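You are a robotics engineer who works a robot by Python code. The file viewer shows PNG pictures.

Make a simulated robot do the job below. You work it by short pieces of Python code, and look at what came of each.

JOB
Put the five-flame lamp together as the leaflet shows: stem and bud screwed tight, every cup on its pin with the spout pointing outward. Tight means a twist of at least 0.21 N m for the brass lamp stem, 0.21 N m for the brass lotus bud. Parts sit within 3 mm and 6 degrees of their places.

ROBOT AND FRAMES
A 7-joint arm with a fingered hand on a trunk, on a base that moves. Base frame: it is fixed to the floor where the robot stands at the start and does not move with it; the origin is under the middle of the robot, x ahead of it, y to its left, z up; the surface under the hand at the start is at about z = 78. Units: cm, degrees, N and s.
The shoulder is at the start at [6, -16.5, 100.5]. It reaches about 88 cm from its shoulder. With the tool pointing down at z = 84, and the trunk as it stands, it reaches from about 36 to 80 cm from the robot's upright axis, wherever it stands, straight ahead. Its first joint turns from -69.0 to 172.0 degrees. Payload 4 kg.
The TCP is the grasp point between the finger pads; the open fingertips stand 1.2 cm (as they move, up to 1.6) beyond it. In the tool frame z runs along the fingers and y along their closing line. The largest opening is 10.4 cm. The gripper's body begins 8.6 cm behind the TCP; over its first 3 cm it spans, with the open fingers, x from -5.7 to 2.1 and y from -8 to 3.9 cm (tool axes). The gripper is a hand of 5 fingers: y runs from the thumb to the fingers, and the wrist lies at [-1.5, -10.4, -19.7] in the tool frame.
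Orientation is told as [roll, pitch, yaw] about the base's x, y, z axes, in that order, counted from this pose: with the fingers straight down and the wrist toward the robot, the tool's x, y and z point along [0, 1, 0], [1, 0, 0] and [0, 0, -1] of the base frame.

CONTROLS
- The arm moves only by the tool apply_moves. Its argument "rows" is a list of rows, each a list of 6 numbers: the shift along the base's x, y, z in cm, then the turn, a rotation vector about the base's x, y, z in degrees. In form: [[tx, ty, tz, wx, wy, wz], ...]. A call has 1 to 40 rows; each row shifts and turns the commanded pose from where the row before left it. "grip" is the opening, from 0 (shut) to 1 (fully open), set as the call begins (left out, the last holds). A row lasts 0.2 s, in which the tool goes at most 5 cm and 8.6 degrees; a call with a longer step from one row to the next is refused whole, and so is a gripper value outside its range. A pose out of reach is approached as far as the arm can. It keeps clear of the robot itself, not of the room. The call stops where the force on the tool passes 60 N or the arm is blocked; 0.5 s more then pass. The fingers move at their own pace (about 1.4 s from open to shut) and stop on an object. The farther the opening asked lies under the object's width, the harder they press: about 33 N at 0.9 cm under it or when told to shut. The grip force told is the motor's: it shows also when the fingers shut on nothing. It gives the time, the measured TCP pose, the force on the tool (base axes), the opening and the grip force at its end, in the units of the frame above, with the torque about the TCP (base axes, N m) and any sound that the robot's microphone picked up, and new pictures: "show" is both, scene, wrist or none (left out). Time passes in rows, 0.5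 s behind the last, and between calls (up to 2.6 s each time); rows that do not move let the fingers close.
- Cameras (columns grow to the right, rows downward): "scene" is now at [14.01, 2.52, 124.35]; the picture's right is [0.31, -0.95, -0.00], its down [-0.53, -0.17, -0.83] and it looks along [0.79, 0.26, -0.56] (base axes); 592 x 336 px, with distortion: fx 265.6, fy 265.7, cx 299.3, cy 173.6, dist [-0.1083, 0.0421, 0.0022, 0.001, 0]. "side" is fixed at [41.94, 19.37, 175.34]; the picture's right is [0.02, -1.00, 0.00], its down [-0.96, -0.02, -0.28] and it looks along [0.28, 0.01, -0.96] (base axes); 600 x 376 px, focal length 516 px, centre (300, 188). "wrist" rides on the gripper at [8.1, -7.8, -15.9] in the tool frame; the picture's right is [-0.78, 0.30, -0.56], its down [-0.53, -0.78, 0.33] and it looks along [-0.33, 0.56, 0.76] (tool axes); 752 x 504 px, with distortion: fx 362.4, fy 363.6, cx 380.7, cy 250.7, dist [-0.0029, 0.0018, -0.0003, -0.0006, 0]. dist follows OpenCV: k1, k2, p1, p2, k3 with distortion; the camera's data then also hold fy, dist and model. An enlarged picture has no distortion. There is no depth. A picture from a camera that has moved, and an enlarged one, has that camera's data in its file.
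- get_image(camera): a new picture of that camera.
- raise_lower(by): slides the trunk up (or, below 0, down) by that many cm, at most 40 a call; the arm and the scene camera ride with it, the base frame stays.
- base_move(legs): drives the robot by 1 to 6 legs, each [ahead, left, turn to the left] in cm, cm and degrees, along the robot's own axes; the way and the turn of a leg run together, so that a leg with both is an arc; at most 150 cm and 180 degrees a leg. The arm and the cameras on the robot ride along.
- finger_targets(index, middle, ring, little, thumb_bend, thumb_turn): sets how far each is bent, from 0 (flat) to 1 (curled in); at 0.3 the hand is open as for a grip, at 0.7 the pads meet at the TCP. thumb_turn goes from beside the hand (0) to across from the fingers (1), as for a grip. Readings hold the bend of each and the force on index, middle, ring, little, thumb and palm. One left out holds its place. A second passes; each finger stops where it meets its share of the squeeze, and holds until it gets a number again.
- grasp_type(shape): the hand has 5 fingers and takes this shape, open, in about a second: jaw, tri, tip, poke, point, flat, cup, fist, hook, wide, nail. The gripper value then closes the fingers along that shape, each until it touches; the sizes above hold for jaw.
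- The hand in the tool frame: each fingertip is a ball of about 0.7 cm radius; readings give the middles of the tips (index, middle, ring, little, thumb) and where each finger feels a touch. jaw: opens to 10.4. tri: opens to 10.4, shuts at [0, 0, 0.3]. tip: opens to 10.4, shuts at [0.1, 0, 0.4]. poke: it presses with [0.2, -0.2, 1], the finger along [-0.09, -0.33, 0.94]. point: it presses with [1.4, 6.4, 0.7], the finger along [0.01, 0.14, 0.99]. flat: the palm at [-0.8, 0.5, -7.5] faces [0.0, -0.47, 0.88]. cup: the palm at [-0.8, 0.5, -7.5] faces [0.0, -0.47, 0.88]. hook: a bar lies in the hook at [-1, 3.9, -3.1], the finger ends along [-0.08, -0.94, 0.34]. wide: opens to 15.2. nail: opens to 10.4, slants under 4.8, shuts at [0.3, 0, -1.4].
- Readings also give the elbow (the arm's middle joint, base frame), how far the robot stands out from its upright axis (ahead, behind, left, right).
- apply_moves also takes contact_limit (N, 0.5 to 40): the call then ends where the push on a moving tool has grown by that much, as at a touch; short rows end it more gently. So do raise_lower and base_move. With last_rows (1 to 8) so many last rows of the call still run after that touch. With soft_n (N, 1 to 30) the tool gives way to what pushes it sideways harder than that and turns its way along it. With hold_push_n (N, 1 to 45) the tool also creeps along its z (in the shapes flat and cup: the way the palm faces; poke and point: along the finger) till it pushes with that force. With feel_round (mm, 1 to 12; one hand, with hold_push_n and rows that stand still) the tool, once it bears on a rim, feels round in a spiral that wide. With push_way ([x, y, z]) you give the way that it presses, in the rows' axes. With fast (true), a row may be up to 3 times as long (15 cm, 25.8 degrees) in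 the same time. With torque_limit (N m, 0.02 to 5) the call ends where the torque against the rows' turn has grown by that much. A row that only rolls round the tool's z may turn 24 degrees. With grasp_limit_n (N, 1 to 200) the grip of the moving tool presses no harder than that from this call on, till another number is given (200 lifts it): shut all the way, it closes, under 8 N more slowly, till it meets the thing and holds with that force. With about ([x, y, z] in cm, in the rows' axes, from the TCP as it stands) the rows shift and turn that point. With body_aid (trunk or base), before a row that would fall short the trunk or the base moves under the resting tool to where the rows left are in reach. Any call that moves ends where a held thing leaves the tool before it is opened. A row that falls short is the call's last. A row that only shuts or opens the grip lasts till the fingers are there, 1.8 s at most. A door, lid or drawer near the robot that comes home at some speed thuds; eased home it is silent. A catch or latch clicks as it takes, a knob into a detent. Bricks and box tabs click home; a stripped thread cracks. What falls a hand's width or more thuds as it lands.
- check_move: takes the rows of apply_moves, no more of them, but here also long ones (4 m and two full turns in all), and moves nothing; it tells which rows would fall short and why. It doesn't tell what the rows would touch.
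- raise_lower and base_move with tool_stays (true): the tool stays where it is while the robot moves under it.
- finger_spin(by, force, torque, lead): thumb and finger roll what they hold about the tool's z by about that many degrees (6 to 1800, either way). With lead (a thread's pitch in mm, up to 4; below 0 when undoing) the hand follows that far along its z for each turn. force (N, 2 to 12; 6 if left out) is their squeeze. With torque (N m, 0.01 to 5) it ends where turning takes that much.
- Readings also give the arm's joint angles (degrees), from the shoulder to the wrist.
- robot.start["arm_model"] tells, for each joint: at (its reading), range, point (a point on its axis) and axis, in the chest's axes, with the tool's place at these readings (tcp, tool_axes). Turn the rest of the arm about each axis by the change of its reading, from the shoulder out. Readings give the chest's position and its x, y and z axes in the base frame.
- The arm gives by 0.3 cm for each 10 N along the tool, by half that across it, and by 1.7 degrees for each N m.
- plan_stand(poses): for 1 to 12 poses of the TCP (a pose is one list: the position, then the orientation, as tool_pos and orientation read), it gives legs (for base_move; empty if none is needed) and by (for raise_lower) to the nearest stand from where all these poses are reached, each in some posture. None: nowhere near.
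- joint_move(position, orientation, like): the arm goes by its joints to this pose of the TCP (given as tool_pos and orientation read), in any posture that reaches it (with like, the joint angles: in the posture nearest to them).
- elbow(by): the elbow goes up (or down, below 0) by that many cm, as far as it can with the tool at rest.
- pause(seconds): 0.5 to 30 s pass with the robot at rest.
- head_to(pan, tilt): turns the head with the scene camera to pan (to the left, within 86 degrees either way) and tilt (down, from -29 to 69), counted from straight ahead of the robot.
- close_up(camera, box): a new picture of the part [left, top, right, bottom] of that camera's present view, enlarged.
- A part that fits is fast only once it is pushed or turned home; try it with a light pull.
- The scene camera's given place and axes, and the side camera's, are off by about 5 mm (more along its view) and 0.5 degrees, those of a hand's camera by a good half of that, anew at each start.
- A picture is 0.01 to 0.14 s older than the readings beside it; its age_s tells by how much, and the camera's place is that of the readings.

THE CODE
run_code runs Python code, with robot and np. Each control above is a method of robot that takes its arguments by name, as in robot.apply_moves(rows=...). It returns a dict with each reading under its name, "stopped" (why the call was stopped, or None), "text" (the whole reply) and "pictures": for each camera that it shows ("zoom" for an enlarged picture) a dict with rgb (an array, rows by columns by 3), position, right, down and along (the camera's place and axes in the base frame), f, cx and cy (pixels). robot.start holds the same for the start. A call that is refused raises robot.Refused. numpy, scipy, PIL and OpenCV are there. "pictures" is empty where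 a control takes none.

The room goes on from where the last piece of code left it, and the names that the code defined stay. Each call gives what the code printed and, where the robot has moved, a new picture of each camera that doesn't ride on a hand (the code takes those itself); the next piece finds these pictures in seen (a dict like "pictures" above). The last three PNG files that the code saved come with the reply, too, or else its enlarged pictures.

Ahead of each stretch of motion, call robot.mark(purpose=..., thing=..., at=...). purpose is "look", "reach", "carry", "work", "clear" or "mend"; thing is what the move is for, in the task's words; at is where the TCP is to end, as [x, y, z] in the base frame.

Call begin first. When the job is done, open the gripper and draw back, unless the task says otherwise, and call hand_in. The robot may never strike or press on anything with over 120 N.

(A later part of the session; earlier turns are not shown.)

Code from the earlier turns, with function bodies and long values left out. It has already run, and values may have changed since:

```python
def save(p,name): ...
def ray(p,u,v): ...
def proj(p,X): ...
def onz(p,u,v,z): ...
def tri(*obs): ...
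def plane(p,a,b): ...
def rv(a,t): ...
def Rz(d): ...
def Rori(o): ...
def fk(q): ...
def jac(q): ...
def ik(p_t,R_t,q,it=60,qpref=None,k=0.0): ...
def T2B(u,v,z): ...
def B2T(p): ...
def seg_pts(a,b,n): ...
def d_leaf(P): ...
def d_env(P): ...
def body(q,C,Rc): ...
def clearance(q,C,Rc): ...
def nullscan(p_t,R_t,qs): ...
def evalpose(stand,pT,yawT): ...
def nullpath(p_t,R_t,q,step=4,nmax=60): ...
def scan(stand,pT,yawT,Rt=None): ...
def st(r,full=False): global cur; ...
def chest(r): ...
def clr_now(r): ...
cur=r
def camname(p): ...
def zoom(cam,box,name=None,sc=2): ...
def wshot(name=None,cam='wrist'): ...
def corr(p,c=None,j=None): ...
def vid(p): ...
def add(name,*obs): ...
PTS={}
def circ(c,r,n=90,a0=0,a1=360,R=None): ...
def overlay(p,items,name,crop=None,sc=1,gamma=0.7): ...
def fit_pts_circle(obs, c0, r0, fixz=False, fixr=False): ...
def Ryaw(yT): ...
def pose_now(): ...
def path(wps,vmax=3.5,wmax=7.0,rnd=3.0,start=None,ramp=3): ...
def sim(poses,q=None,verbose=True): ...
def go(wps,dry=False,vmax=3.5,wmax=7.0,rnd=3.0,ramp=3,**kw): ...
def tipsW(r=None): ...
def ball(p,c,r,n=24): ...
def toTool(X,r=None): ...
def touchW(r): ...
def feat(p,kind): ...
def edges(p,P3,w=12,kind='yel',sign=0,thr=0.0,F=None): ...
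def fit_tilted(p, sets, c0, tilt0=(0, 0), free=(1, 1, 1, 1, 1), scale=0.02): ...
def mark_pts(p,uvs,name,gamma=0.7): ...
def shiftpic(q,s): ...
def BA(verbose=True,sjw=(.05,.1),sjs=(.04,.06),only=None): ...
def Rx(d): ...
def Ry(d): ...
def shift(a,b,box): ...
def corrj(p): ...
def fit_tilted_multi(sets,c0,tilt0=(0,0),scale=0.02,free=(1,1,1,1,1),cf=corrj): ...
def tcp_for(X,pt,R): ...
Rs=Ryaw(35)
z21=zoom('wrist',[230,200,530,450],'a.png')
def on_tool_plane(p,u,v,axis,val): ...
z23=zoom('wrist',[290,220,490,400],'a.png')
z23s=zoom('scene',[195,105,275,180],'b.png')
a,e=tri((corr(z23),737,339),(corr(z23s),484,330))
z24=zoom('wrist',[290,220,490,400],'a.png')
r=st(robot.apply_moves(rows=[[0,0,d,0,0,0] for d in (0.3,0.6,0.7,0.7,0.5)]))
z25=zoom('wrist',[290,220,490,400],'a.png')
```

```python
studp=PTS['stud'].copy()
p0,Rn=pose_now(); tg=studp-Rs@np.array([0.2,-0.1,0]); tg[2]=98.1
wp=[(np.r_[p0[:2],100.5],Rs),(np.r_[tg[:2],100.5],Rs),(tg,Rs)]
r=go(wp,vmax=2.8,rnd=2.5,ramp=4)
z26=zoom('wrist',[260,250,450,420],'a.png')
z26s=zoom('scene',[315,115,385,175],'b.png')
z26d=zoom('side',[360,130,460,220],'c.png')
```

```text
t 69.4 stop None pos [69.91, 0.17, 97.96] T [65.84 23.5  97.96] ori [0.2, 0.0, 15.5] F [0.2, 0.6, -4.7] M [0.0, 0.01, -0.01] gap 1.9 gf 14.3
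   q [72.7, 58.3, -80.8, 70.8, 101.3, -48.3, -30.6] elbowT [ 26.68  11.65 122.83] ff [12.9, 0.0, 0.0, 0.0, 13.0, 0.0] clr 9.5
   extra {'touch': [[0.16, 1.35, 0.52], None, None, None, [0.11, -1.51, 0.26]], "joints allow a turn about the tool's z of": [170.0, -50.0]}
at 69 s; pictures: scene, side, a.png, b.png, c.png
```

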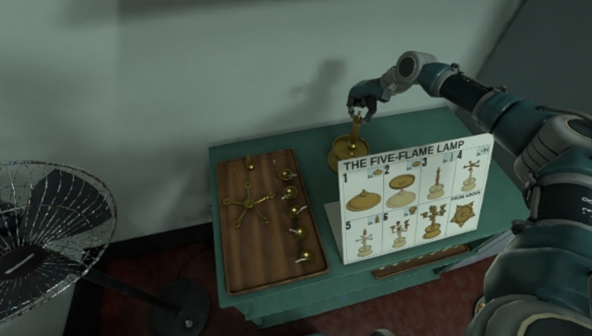

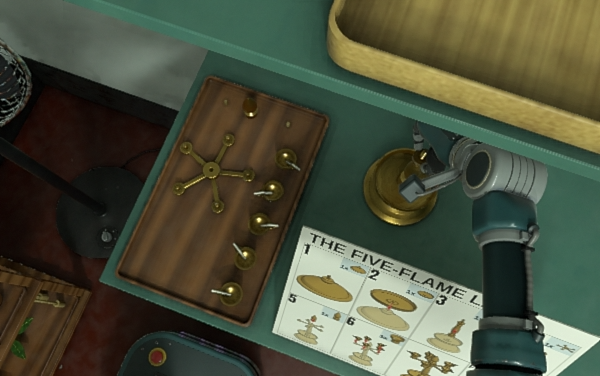

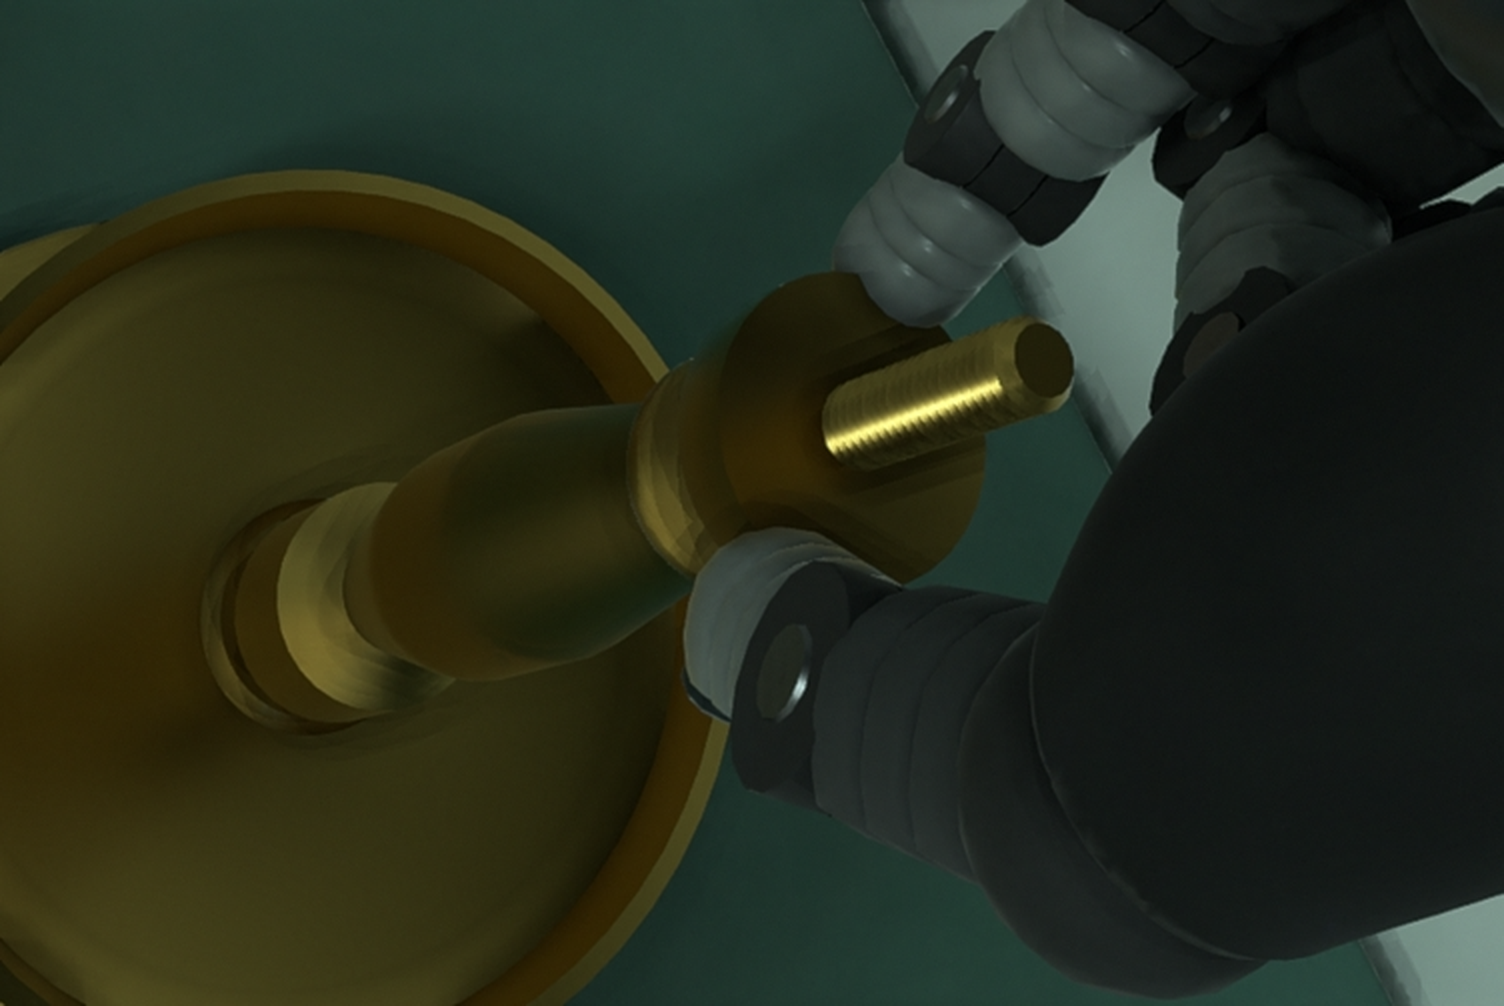

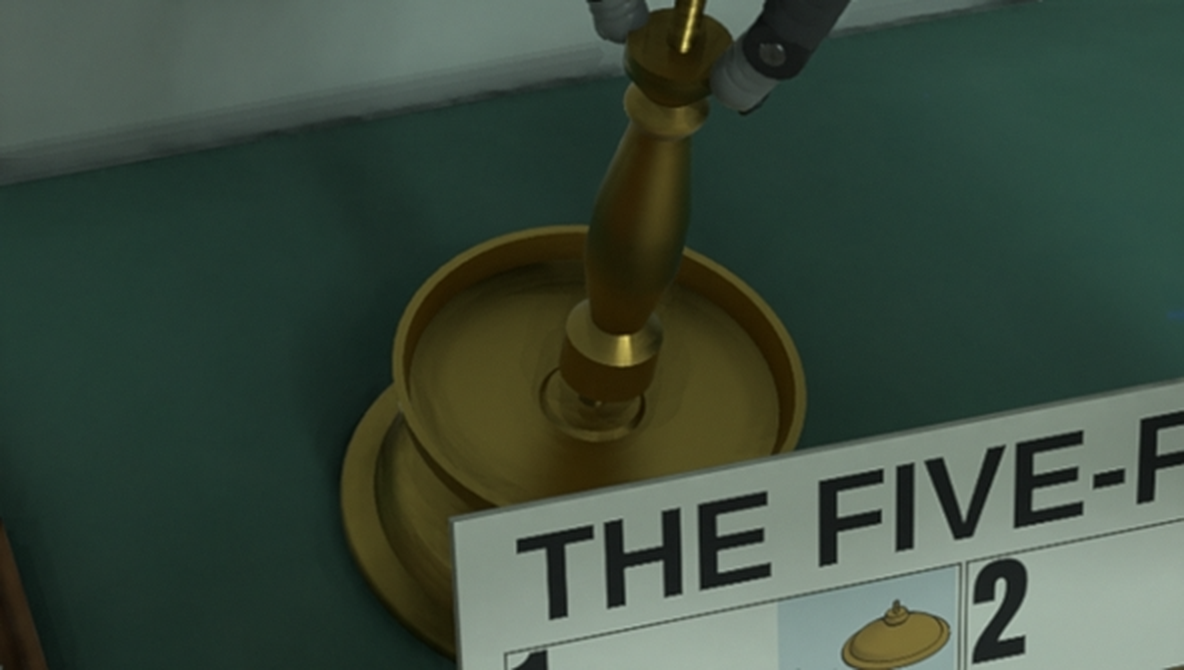

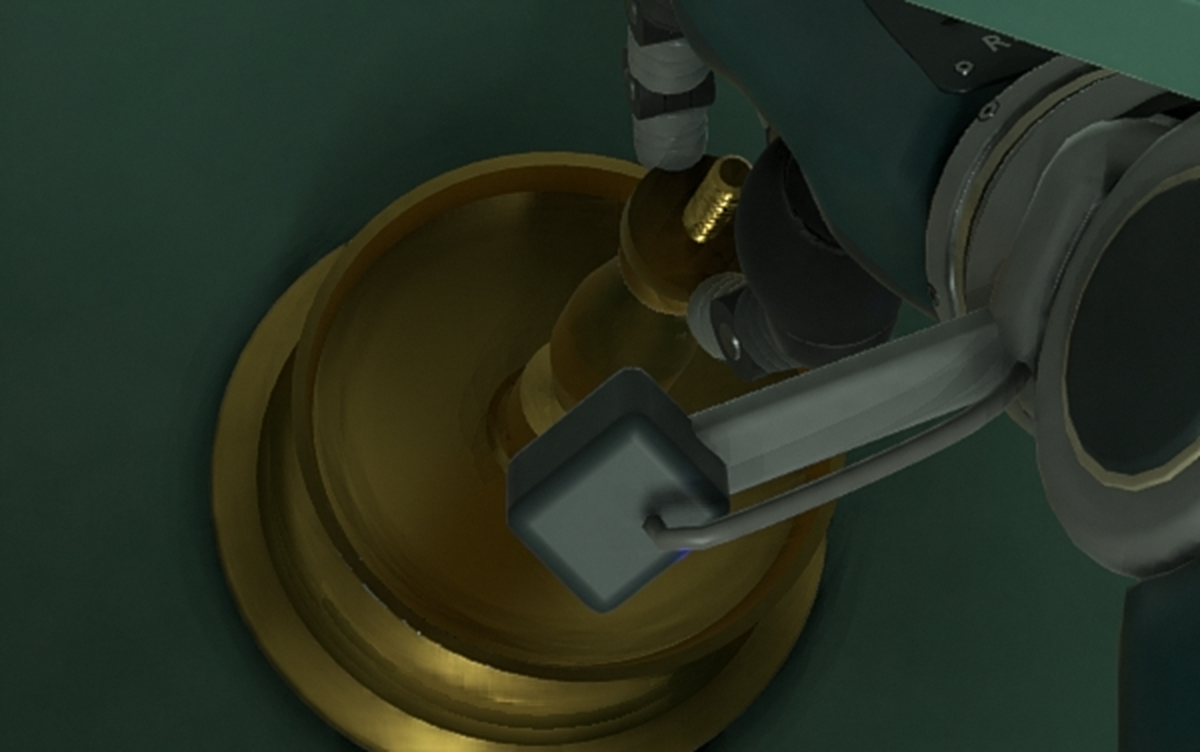

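```python
z27=zoom('wrist',[255,325,345,390],None)
z27s=zoom('scene',[336,138,368,160],None)
zb=cur['tool_pos'][2]+0.05-12.45
base=np.r_[studp[:2],zb]
hubz=PTS['footcol'][2]+0.46
items=[circ(base+[0,0,1.55],1.4,60),circ(base,1.4,60),circ(np.r_[studp[:2],hubz],1.4,60),circ(np.r_[studp[:2],hubz-0.2],1.6,60),circ(np.r_[studp[:2],hubz],0.4,20)]
overlay(z27,items,'a.png',gamma=0.55); overlay(z27s,items,'b.png',gamma=0.55);
```

```text
at 69 s; pictures: a.png, b.png
```

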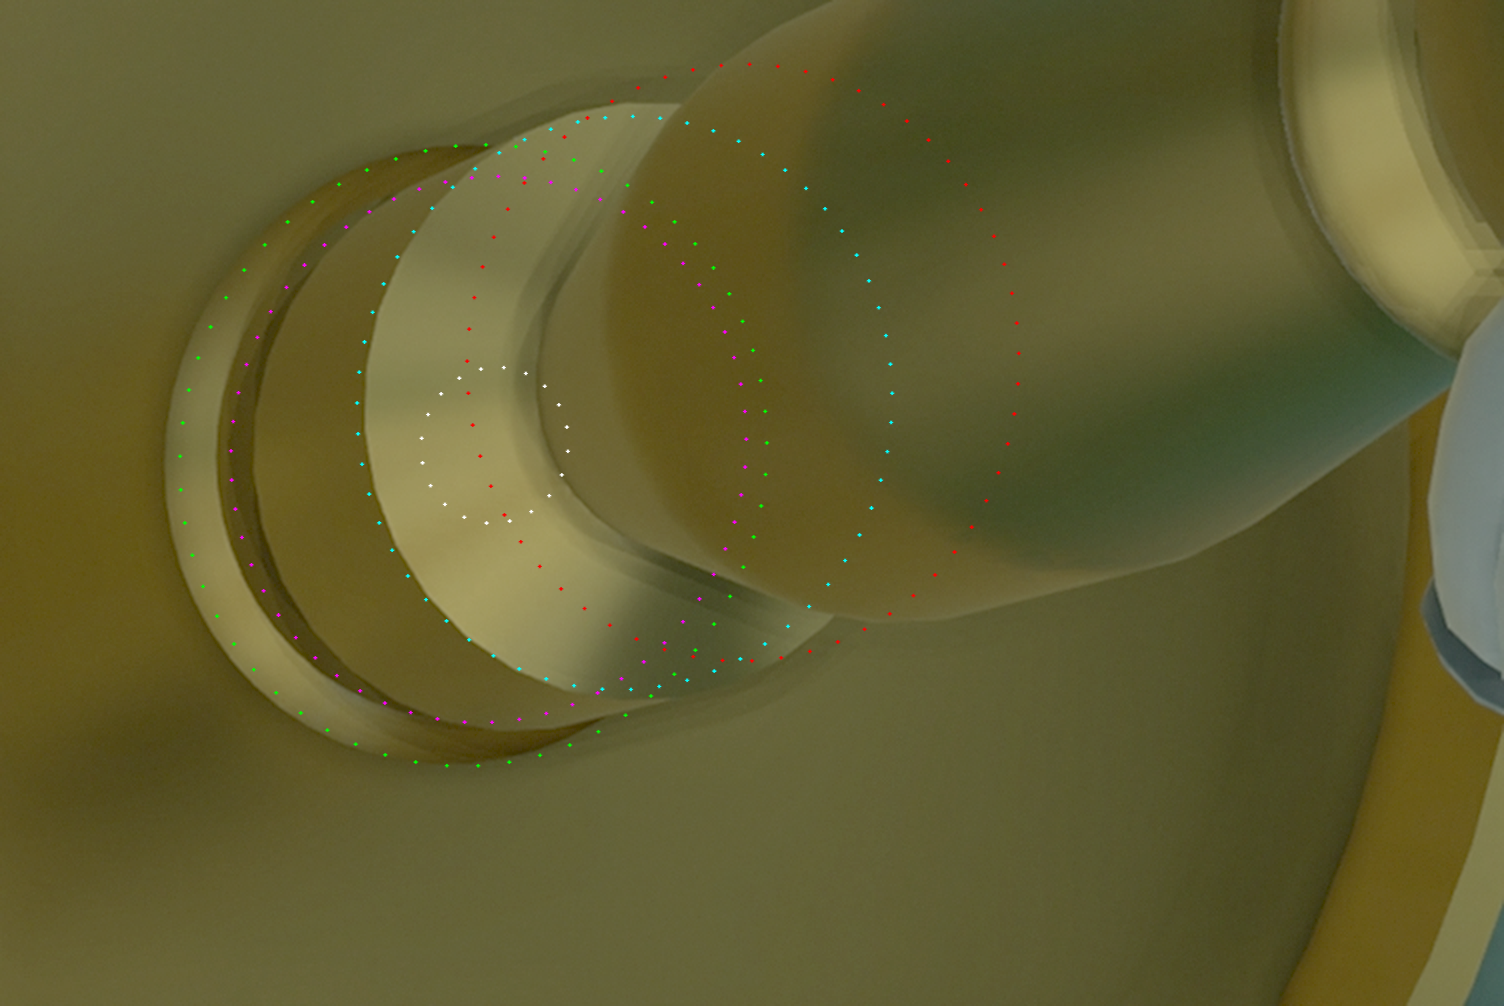

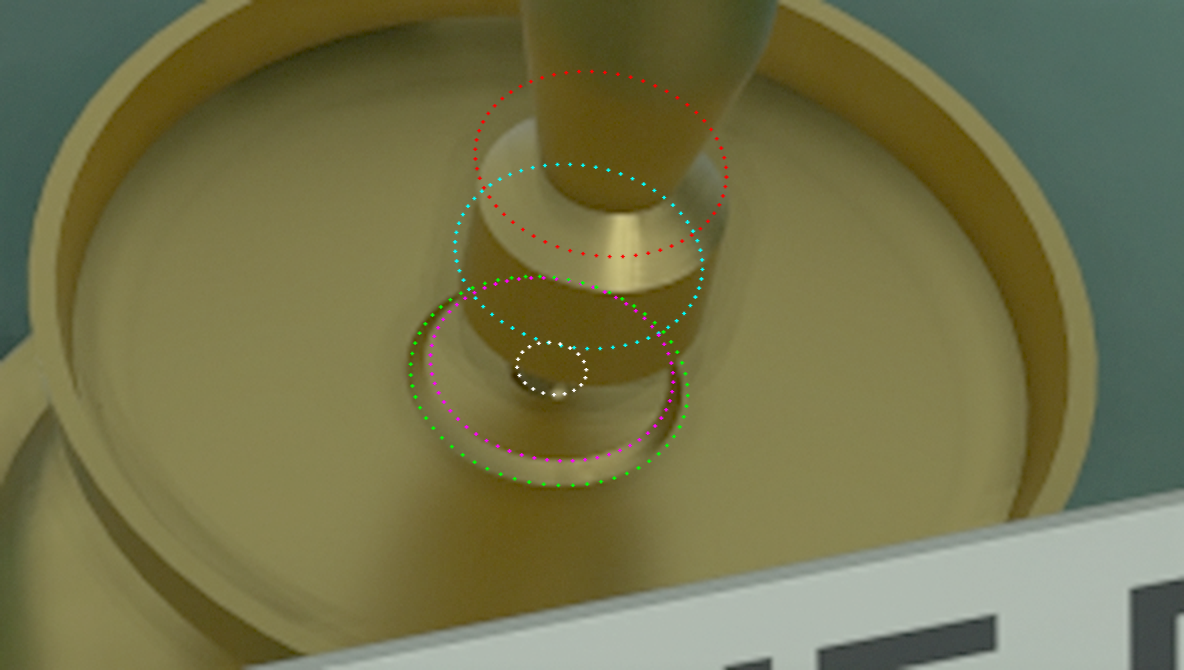

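```python
xb,e=fit_pts_circle([(z27,[(365,410),(372,320),(400,250),(455,185),(520,140),(625,102),(380,505),(430,600),(490,655),(580,692),(660,699),(760,668),(830,617)]),(z27s,[(478,180),(490,145),(533,118),(490,225),(540,270),(625,293),(690,272),(725,225)])],base+[0,0,1.55],1.4); print('base band top',xb,e)
xh,e=fit_pts_circle([(z27,[(217,450),(228,370),(270,280),(225,525),(270,620),(350,690)]),(z27s,[(428,360),(470,425),(560,460),(640,435),(672,380)])],np.r_[studp[:2],hubz],1.45); print('hub',xh,e,studp,hubz)
xh2,e=fit_pts_circle([(z27,[(217,450),(228,370),(270,280),(225,525),(270,620),(350,690)])],np.r_[studp[:2],hubz],1.42,fixz=True,fixr=True); print('hub wrist',xh2,e)
tp,e=tri((corr(z26),1044,360),(corr(z26d),735,172)); print('tip',tp,e,toTool(tp))
xc,e=fit_pts_circle([(z26,[(721,385),(760,298),(825,272),(740,478),(986,470),(955,550),(908,582)]),(z26s,[(626,50),(660,11),(733,45),(660,77)]),(z26d,[(628,215),(660,170),(650,270)])],np.r_[studp[:2],98],1.4); print('collar',xc,e,toTool(xc[:3]))
ax=xc[:3]-xb[:3]; print('len',np.linalg.norm(ax),'axis',ax/np.linalg.norm(ax),'in tool',(ax/np.linalg.norm(ax))@Rori(cur['orientation']))
```

```text
base band top [69.46  0.31 87.06  1.4 ] 0.02567780814907999
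hub [69.8   0.17 83.79  1.4 ] 0.013496148322544425 [69.88  0.06 84.64] 83.60438043329859
hub wrist [69.86  0.12 83.6   1.42] 0.0032189129752210033
tip [ 69.82   0.16 100.17] [0.0, 0.0] [ 0.02 -0.08 -2.21]
collar [69.63  0.27 97.79  1.38] 0.032785366610156526 [ 0.17 -0.24  0.17]
len 10.729877770011335 axis [ 0.02 -0.    1.  ] in tool [-0.    0.01 -1.  ]
at 69 s; pictures: none, as the robot has not moved
```

```python
for p,uv in ((z23,(834,487)),(z24,(852,523)),(z25,(840,517)),(z26,(1044,360))):
    zt_=p['_tp'][2]-93.83 if p in (z23,z24) else -2.63
    print(on_tool_plane(p,*uv,2,zt_))
for p,uv,zt_ in ((z24,[(133,705),(150,650),(215,607),(160,785),(235,819)],91.2-80.35),(z25,[(114,720),(135,655),(205,618),(140,800),(215,832)],10.88),(z26,[(277,600),(300,530),(380,483),(300,670),(370,711)],10.88)):
    x,e=fit_pts_circle([(p,uv)],np.r_[p['_tp'][:2],p['_tp'][2]-zt_],1.4,fixz=True,fixr=True); print((x[:3]-p['_tp'])@Rori(p['_to']),x,e)
```

```text
[ 0.12  0.15 -2.16]
Traceback (most recent call last):
  File "code58", line 2, in <module>
    zt_=p['_tp'][2]-93.83 if p in (z23,z24) else -2.63
                             ^^^^^^^^^^^^^^
ValueError: The truth value of an array with more than one element is ambiguous. Use a.any() or a.all()
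at 69 s; pictures: none, as the robot has not moved
```

```python
for p,uv,zt_ in ((z23,(834,487),-2.16),(z24,(852,523),-2.63),(z25,(840,517),-2.6),(z26,(1044,360),-2.6)):
    t=on_tool_plane(p,*uv,2,zt_); print(t, p['_tp']+Rori(p['_to'])@t)
for p,uv,zt_ in ((z24,[(133,705),(150,650),(215,607),(160,785),(235,819)],91.2-80.35),(z25,[(114,720),(135,655),(205,618),(140,800),(215,832)],10.88),(z26,[(277,600),(300,530),(380,483),(300,670),(370,711)],10.88)):
    x,e=fit_pts_circle([(p,uv)],np.r_[p['_tp'][:2],p['_tp'][2]-zt_],1.4,fixz=True,fixr=True); print((x[:3]-p['_tp'])@Rori(p['_to']),x,e)
```

```text
[ 0.12  0.15 -2.16] [87.21 35.05 93.83]
[ 0.09 -0.23 -2.63] [86.88 34.87 93.83]
[ 0.28 -0.41 -2.6 ] [86.72 34.94 96.74]
[ 0.26 -0.31 -2.6 ] [ 69.54   0.33 100.56]
[ 0.14  0.04 10.85] [87.12 35.01 80.35  1.4 ] 0.008089468623056931
[ 0.3  -0.34 10.88] [86.76 34.98 83.26  1.4 ] 0.014477247452681849
[ 0.2  -0.43 10.88] [69.44  0.29 87.08  1.4 ] 0.007204793793015767
at 69 s; pictures: none, as the robot has not moved
```

```python
rows=[[0.3,-0.14,-0.2,0,0,0],[0.12,-0.06,-0.2,0,0,0]]+[[0,0,-0.2,0,0,0]]*9
r=st(robot.apply_moves(rows=rows,contact_limit=3))
z28=zoom('wrist',[255,325,345,390],None); z28s=zoom('scene',[336,138,368,160],None)
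def show_stem(zw,zs,zb):
    base=np.r_[69.87,0.09,zb]
    items=[circ(base+[0,0,1.55],1.4,60),circ(base,1.4,60),circ(np.r_[base[:2],hubz],1.42,60)]
    overlay(zw,items,'a.png',gamma=0.55); overlay(zs,items,'b.png',gamma=0.55)
print('bottom z',cur['tool_pos'][2]-12.44); show_stem(z28,z28s,cur['tool_pos'][2]-12.44)
```

```text
t 71.2 stop stopped in row 6: the force on the tool changed by as much as was asked; the commanded pose now lies on the row's line, as far along as the tool got pos [70.4, -0.16, 97.48] T [66.42 23.35 97.48] ori [0.2, 0.0, 15.5] F [0.2, 0.3, -1.1] M [0.0, 0.01, 0.0] gap 1.99 gf 13.6
   q [72.0, 57.1, -80.3, 68.6, 101.7, -48.2, -32.0] elbowT [ 27.01  12.2  122.45] ff [13.3, 0.0, 0.1, 0.0, 13.2, 0.0] clr 9.4
   extra {'touch': [[0.22, 1.3, 0.37], None, None, None, [0.08, -1.46, 0.27]], "joints allow a turn about the tool's z of": [160.0, -50.0], 'stopped in row 6': "the force on the tool changed by as much as was asked; the commanded pose now lies on the row's line, as far along as the tool got"}
bottom z 85.04
at 71 s; pictures: scene, side, a.png, b.png
```

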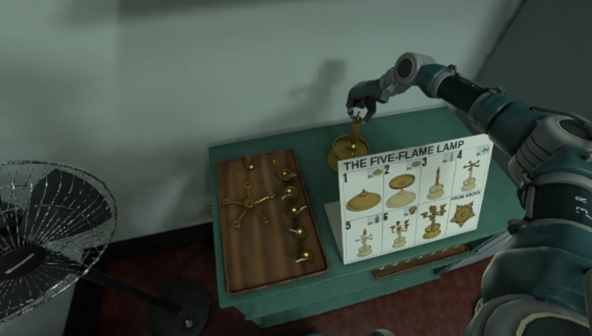

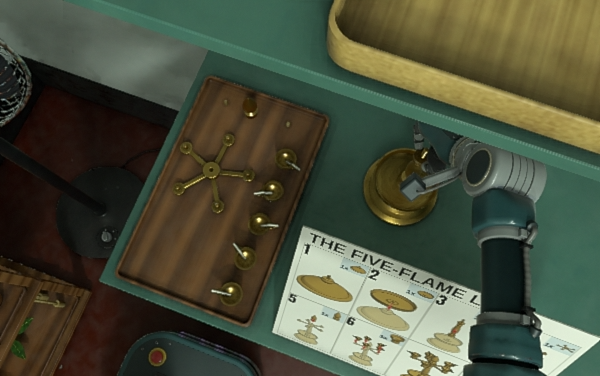

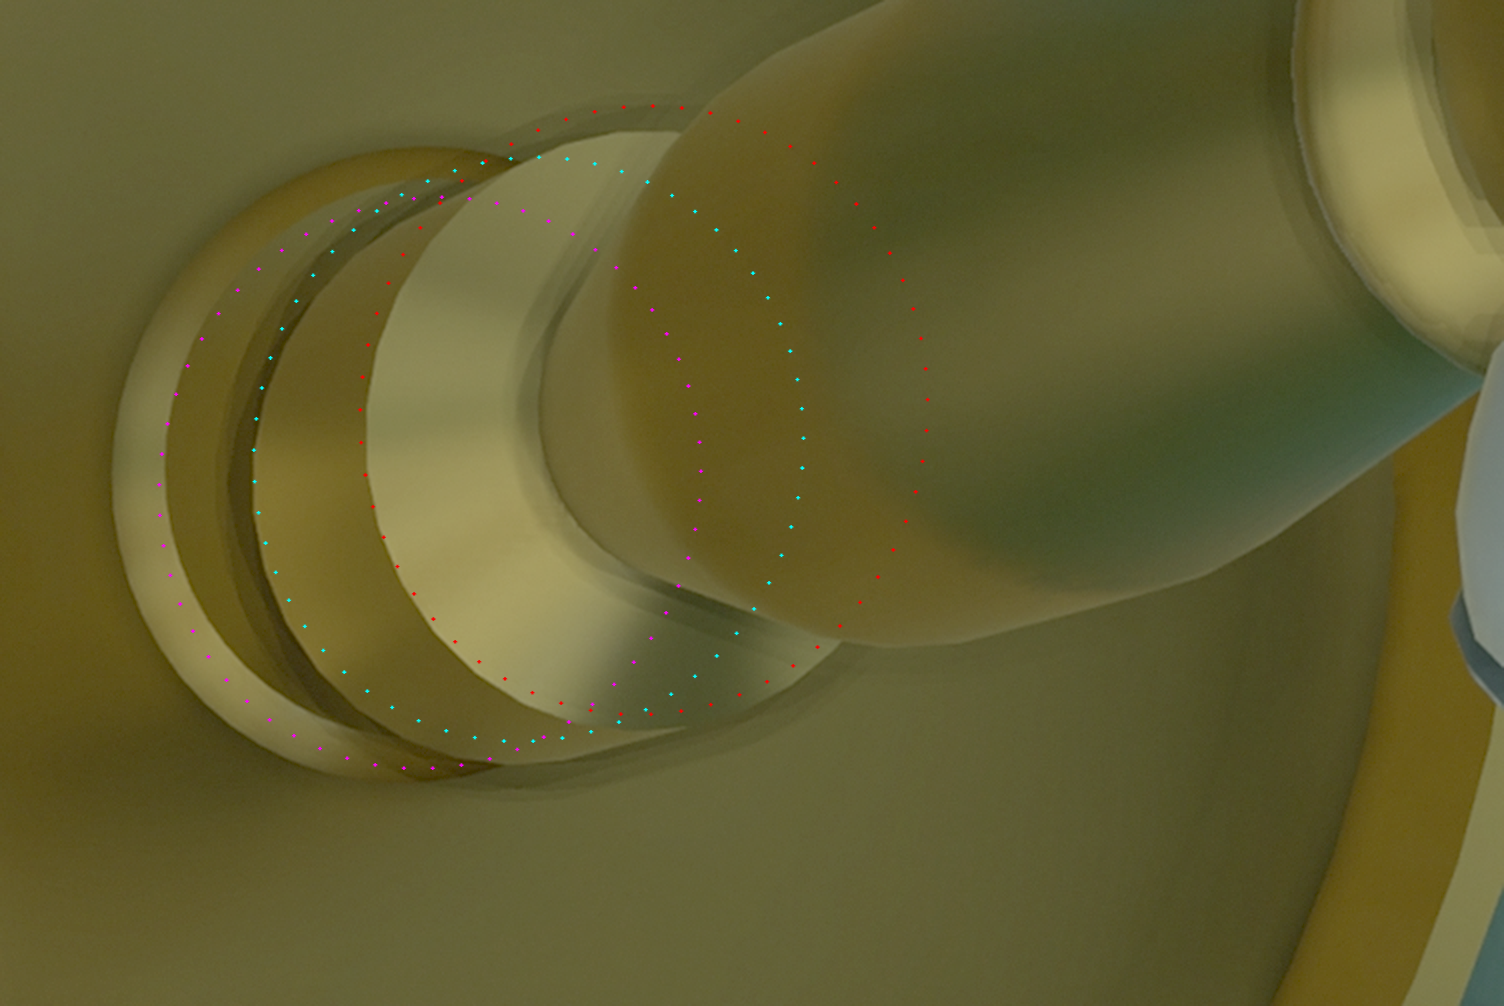

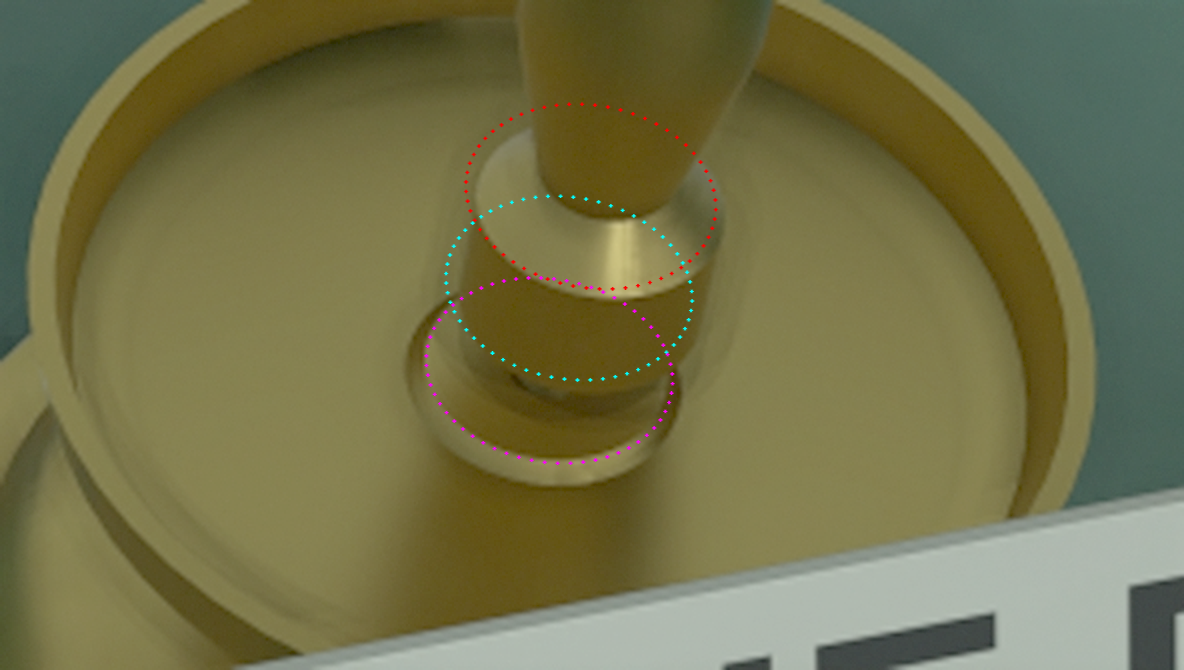

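```python
r0=robot.get_image(camera='scene')
xb,e=fit_pts_circle([(z28,[(366,440),(375,350),(405,270),(460,205),(525,160),(630,131),(385,540),(440,632),(500,690),(590,725),(680,728),(770,695),(838,645)]),(z28s,[(475,188),(490,152),(530,126),(487,230),(540,277),(620,297),(690,277),(720,232)])],base+[0,0,1.0],1.4,fixr=True); print('base band top',xb,e)
xq,e=fit_pts_circle([(z28,[(253,470),(262,395),(290,320),(340,258),(265,560),(300,650),(390,730),(520,765)]),(z28s,[(460,330),(490,368),(550,393),(600,398),(660,385),(690,358)])],base,1.4,fixr=True); print('bottom',xq,e)
xh,e=fit_pts_circle([(z28,[(165,470),(176,380),(215,295),(290,220),(375,186),(178,560),(230,660),(300,713)]),(z28s,[(426,360),(470,425),(560,459),(640,434),(669,380)])],np.r_[studp[:2],hubz],1.4,fixr=True); print('hub',xh,e)
# stud height over the hub from the picture with the dish on
q=corr(z21); tipz=84.64
hb=onz(q,740,563,hubz); print('stud over hub: ',[ (z,onz(q,796,539,z)[:2]-hb[:2]) for z in (84.6,84.8,85.0)])
x,e=fit_pts_circle([(z21,[(654,555),(680,480),(735,455),(800,490),(832,580),(810,645),(755,670),(690,640)])],np.r_[studp[:2],hubz],1.4,fixz=True); print(x,e,[ (z,onz(q,796,539,z)[:2]-x[:2]) for z in (84.6,84.8,85.0)])
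```

```text
base band top [69.86 -0.03 86.41  1.4 ] 0.02821971898117928
bottom [69.88 -0.06 84.61  1.4 ] 0.03488549454698116
hub [69.87  0.19 83.81  1.4 ] 0.032286183884993
stud over hub:  [(84.6, array([-0.18, -0.18])), (84.8, array([-0.05, -0.09])), (85.0, array([ 0.07, -0.01]))]
[69.96  0.1  83.6   1.4 ] 0.007821385615852793 [(84.6, array([-0.09, -0.11])), (84.8, array([ 0.04, -0.03])), (85.0, array([0.17, 0.06]))]
at 71 s; pictures: none, as the robot has not moved
```

```python
r=st(robot.apply_moves(rows=[[0,0.03,0.2,0,0,0],[-0.04,0.17,0.05,0,0,0],[0]*6,[0]*6]))
z29=zoom('wrist',[255,325,345,390],None); z29s=zoom('scene',[336,138,368,160],None)
show_stem(z29,z29s,cur['tool_pos'][2]-12.8)
```

```text
t 72.5 stop None pos [70.22, -0.04, 97.66] T [66.21 23.4  97.66] ori [0.2, 0.0, 15.5] F [0.3, 0.3, -4.3] M [-0.01, -0.04, 0.02] gap 1.99 gf 14.1
   q [72.1, 57.5, -80.3, 69.5, 101.4, -48.3, -31.4] elbowT [ 27.1   12.13 122.76] ff [12.8, 0.0, 0.1, 0.1, 12.7, 0.0] clr 9.4
   extra {'mean force': [-0.1, -0.29, -4.27], 'touch': [[0.25, 1.31, 0.44], None, None, None, [0.18, -1.43, 0.33]], "joints allow a turn about the tool's z of": [170.0, -50.0]}
at 73 s; pictures: scene, side, a.png, b.png
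```

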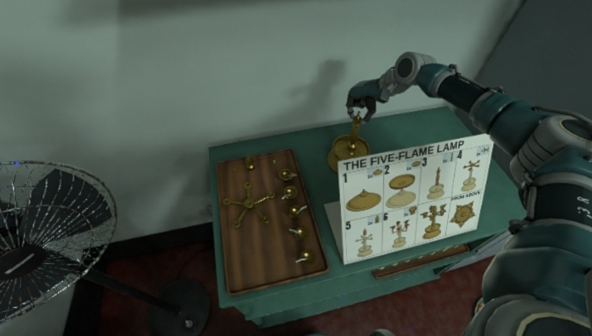

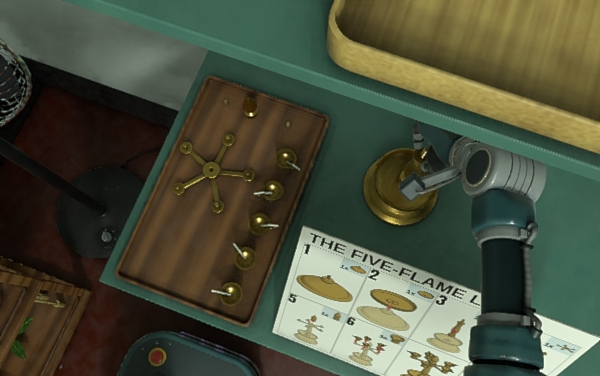

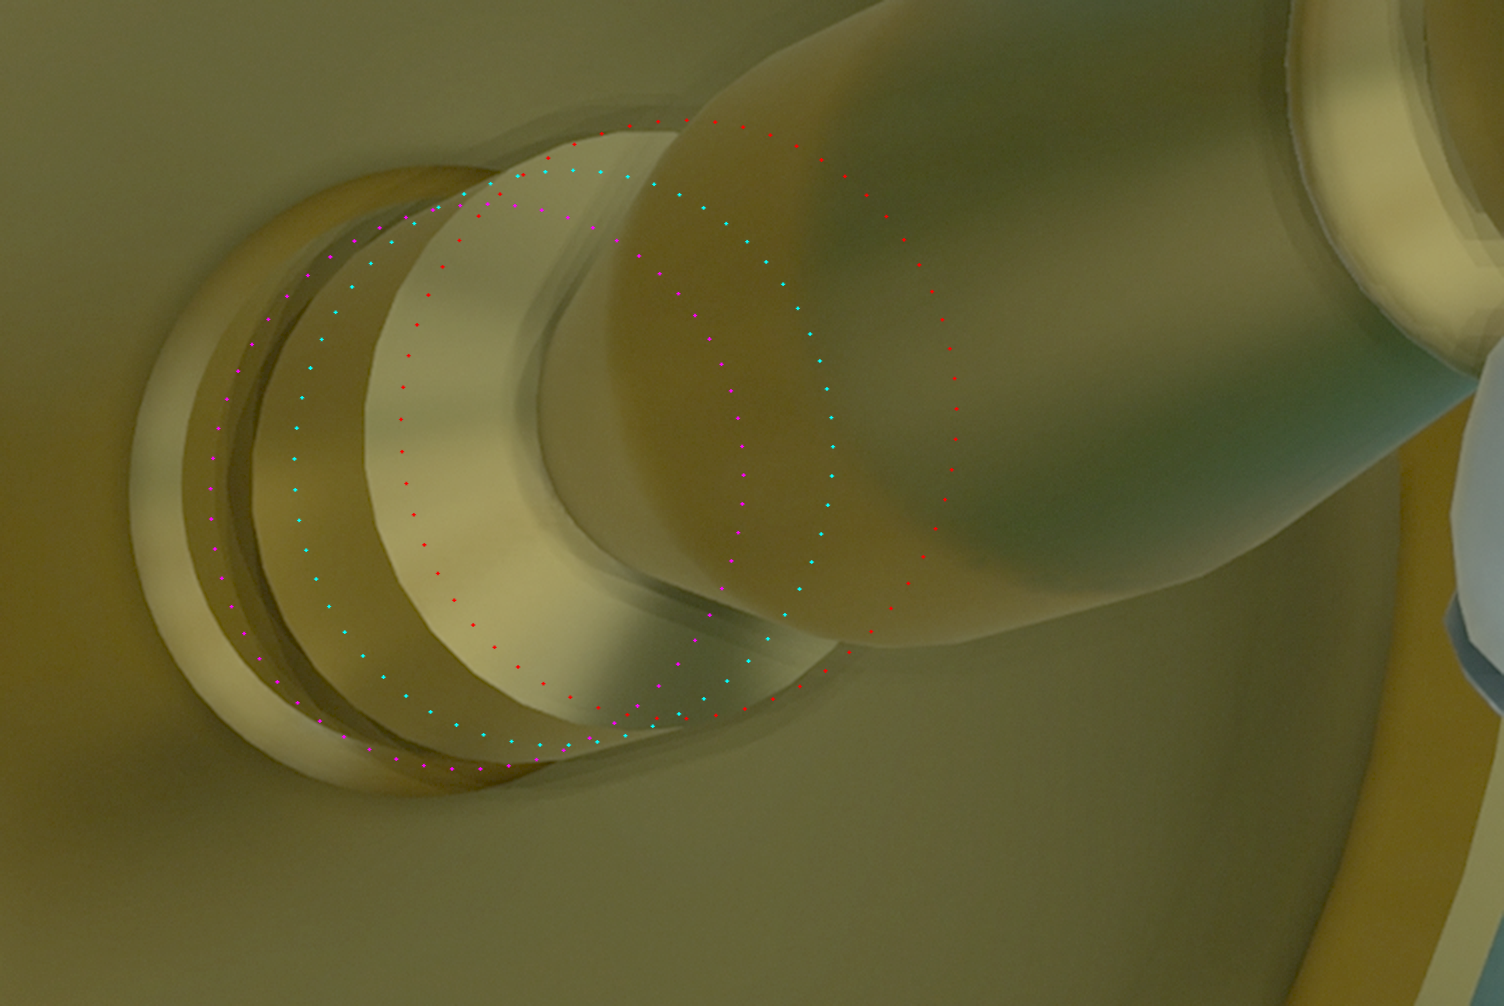

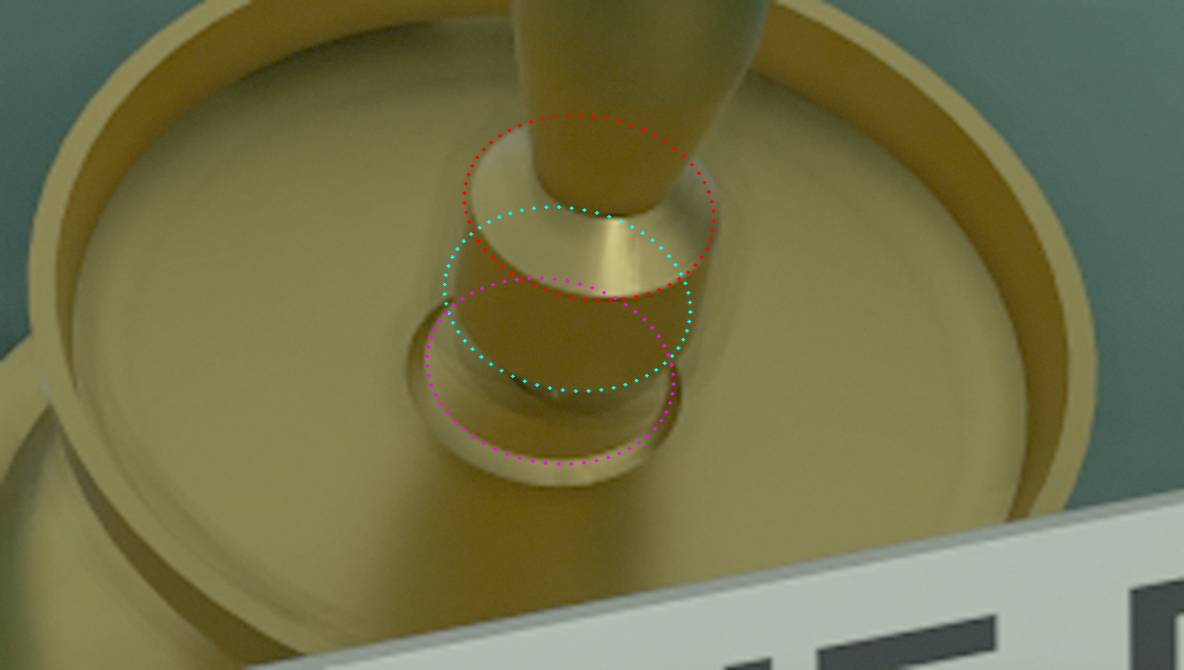

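```python
rows=[[0.07,0.02,-0.05,0,0,0]]+[[0,0,-0.15,0,0,0]]*9
r=st(robot.apply_moves(rows=rows,contact_limit=4))
z30=zoom('wrist',[255,325,345,390],None); z30s=zoom('scene',[336,138,368,160],None)
show_stem(z30,z30s,cur['tool_pos'][2]-12.8)
```

```text
t 74.7 stop stopped in row 8: the force on the tool changed by as much as was asked; the commanded pose now lies on the row's line, as far along as the tool got pos [70.26, -0.07, 96.76] T [66.25 23.39 96.76] ori [0.2, 0.0, 15.5] F [-0.9, -2.8, -2.5] M [-0.01, 0.0, -0.03] gap 1.93 gf 14.4
   q [71.2, 57.1, -80.1, 69.0, 101.3, -47.5, -31.7] elbowT [ 26.79  12.14 122.38] ff [12.5, 0.1, 0.1, 0.0, 14.2, 0.0] clr 8.8
   extra {'touch': [[0.18, 1.12, 0.37], None, None, None, [0.14, -1.63, 0.25]], "joints allow a turn about the tool's z of": [160.0, -50.0], 'stopped in row 8': "the force on the tool changed by as much as was asked; the commanded pose now lies on the row's line, as far along as the tool got"}
at 75 s; pictures: scene, side, a.png, b.png
```

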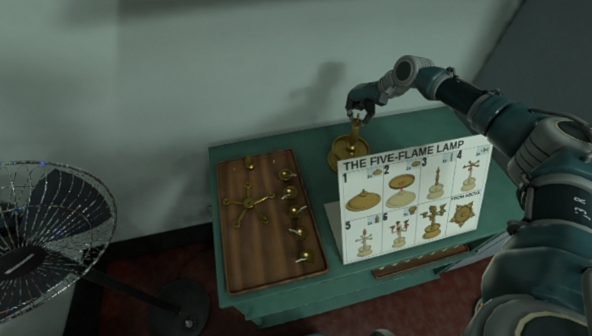

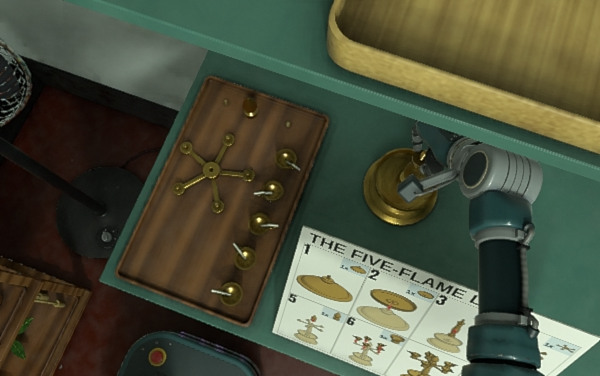

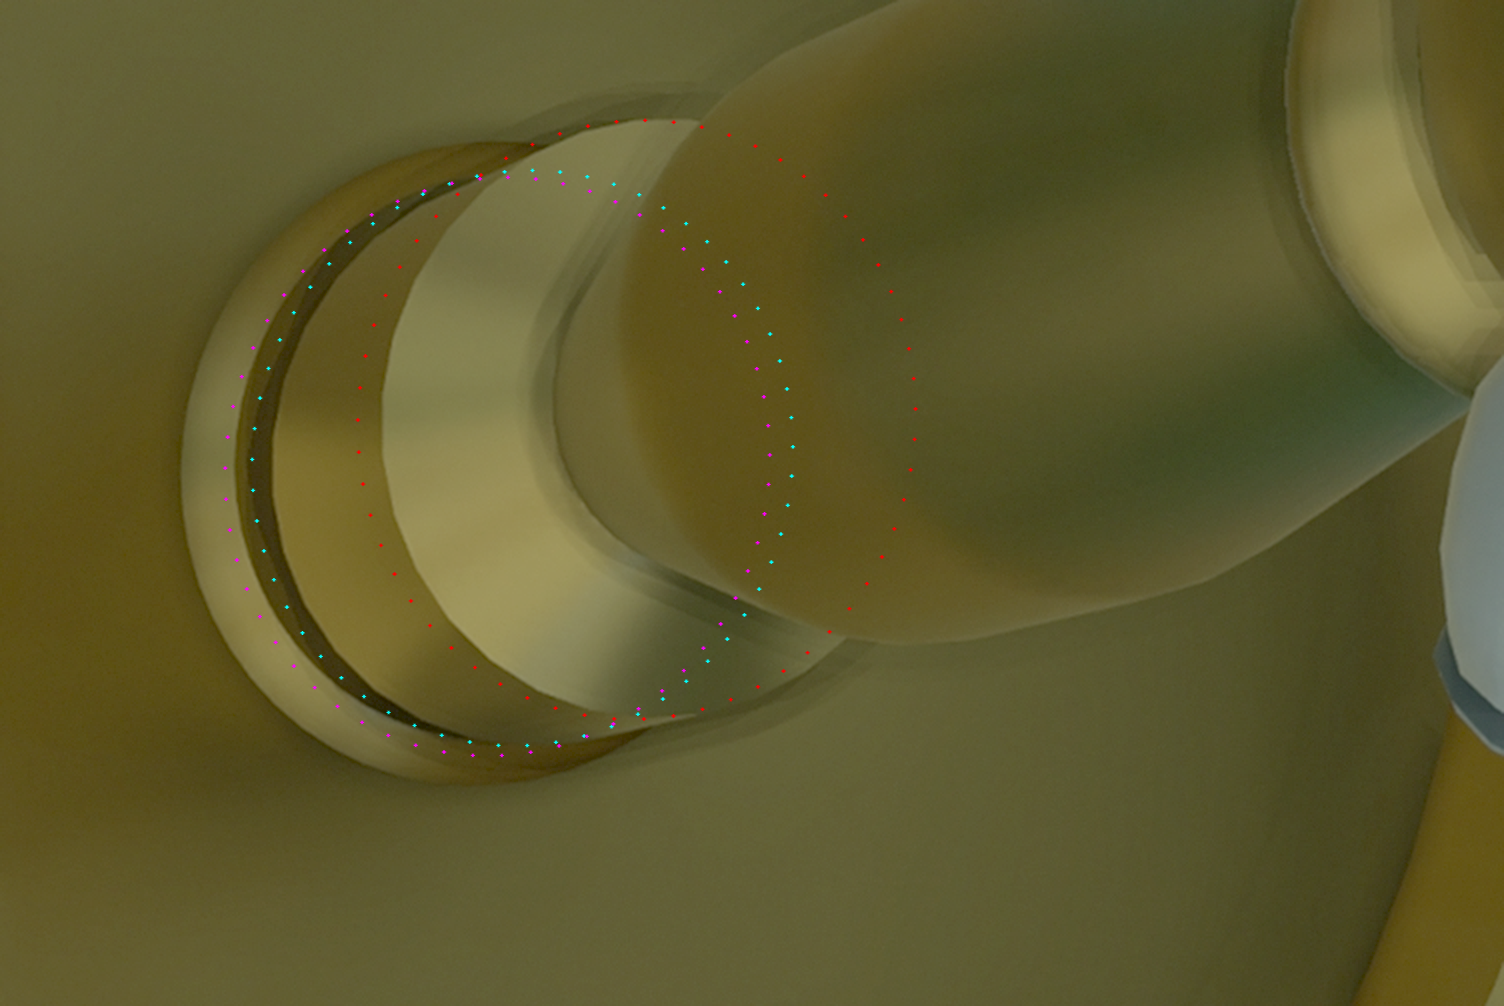

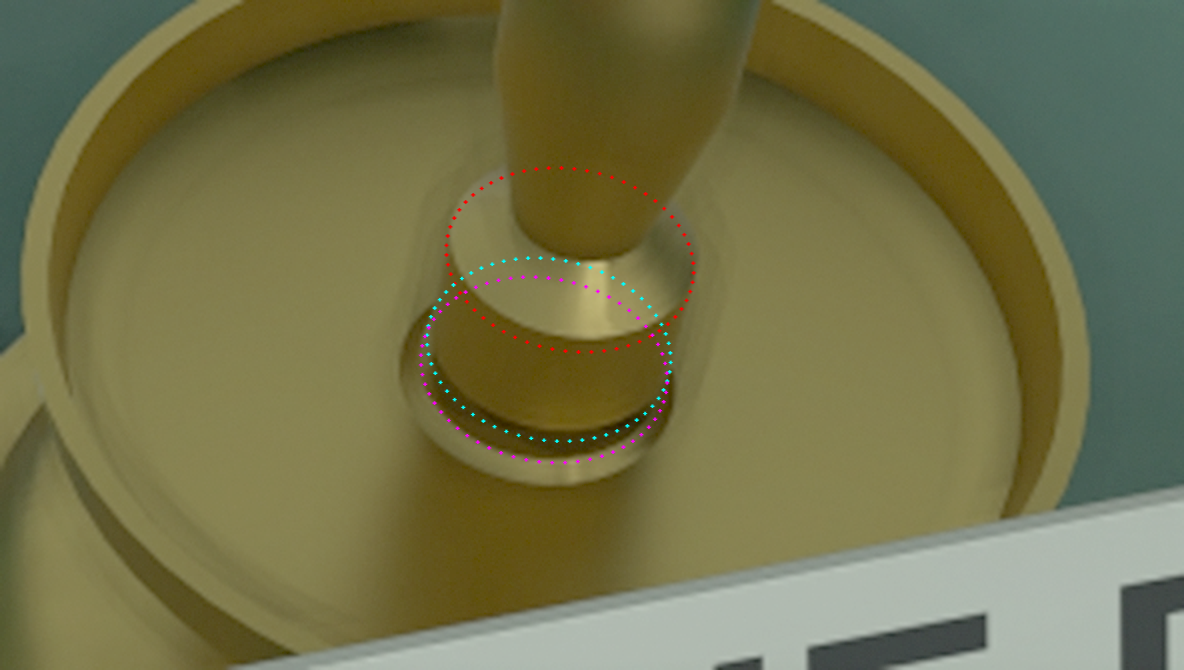

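```python
z31=zoom('wrist',[290,220,490,400],'a.png'); z31s=zoom('scene',[330,95,390,140],'b.png'); print(cur['text'])
```

```text
time_s: 74.7
tool_pos: [70.26, -0.07, 96.76]
orientation: [0.2, 0.0, 15.5]
contact_force: [-0.9, -2.8, -2.5]
moment: [-0.01, 0.0, -0.03]
finger_gap: 1.93
gripper_force: 14.4
shape: tip
bend: [0.63, 1.0, 1.0, 1.0, 0.6, 1.0]
finger forces: [12.5, 0.1, 0.1, 0.0, 14.2, 0.0]
fingertips: [[0.21, 1.58, 0.43], [-0.78, -0.2, -5.91], [-2.48, -0.49, -6.52], [-3.72, -0.54, -7.11], [0.06, -2.11, 0.28]]
touch: [[0.18, 1.12, 0.37], -, -, -, [0.14, -1.63, 0.25]]
joint angles: [71.2, 57.1, -80.1, 69.0, 101.3, -47.5, -31.7]
elbow: [29.31, 2.5, 122.38]
joints allow a turn about the tool's z of: [160.0, -50.0]
trunk travel left (down, up): [-77.8, 13.2]
robot x, y, heading: [20.15, 52.13, -19.7]
stands out: [70.0, 24.0, 24.0, 51.2]
chest position: [20.5, 51.66, 128.33]
chest axes: [[0.9434, -0.3316, -0.0031], [0.3316, 0.9434, 0.0043], [0.0014, -0.0051, 1.0]]
head pan, tilt: [-14.0, 54.1]
stopped in row 8: the force on the tool changed by as much as was asked; the commanded pose now lies on the row's line, as far along as the tool got
at 75 s; pictures: a.png, b.png
```

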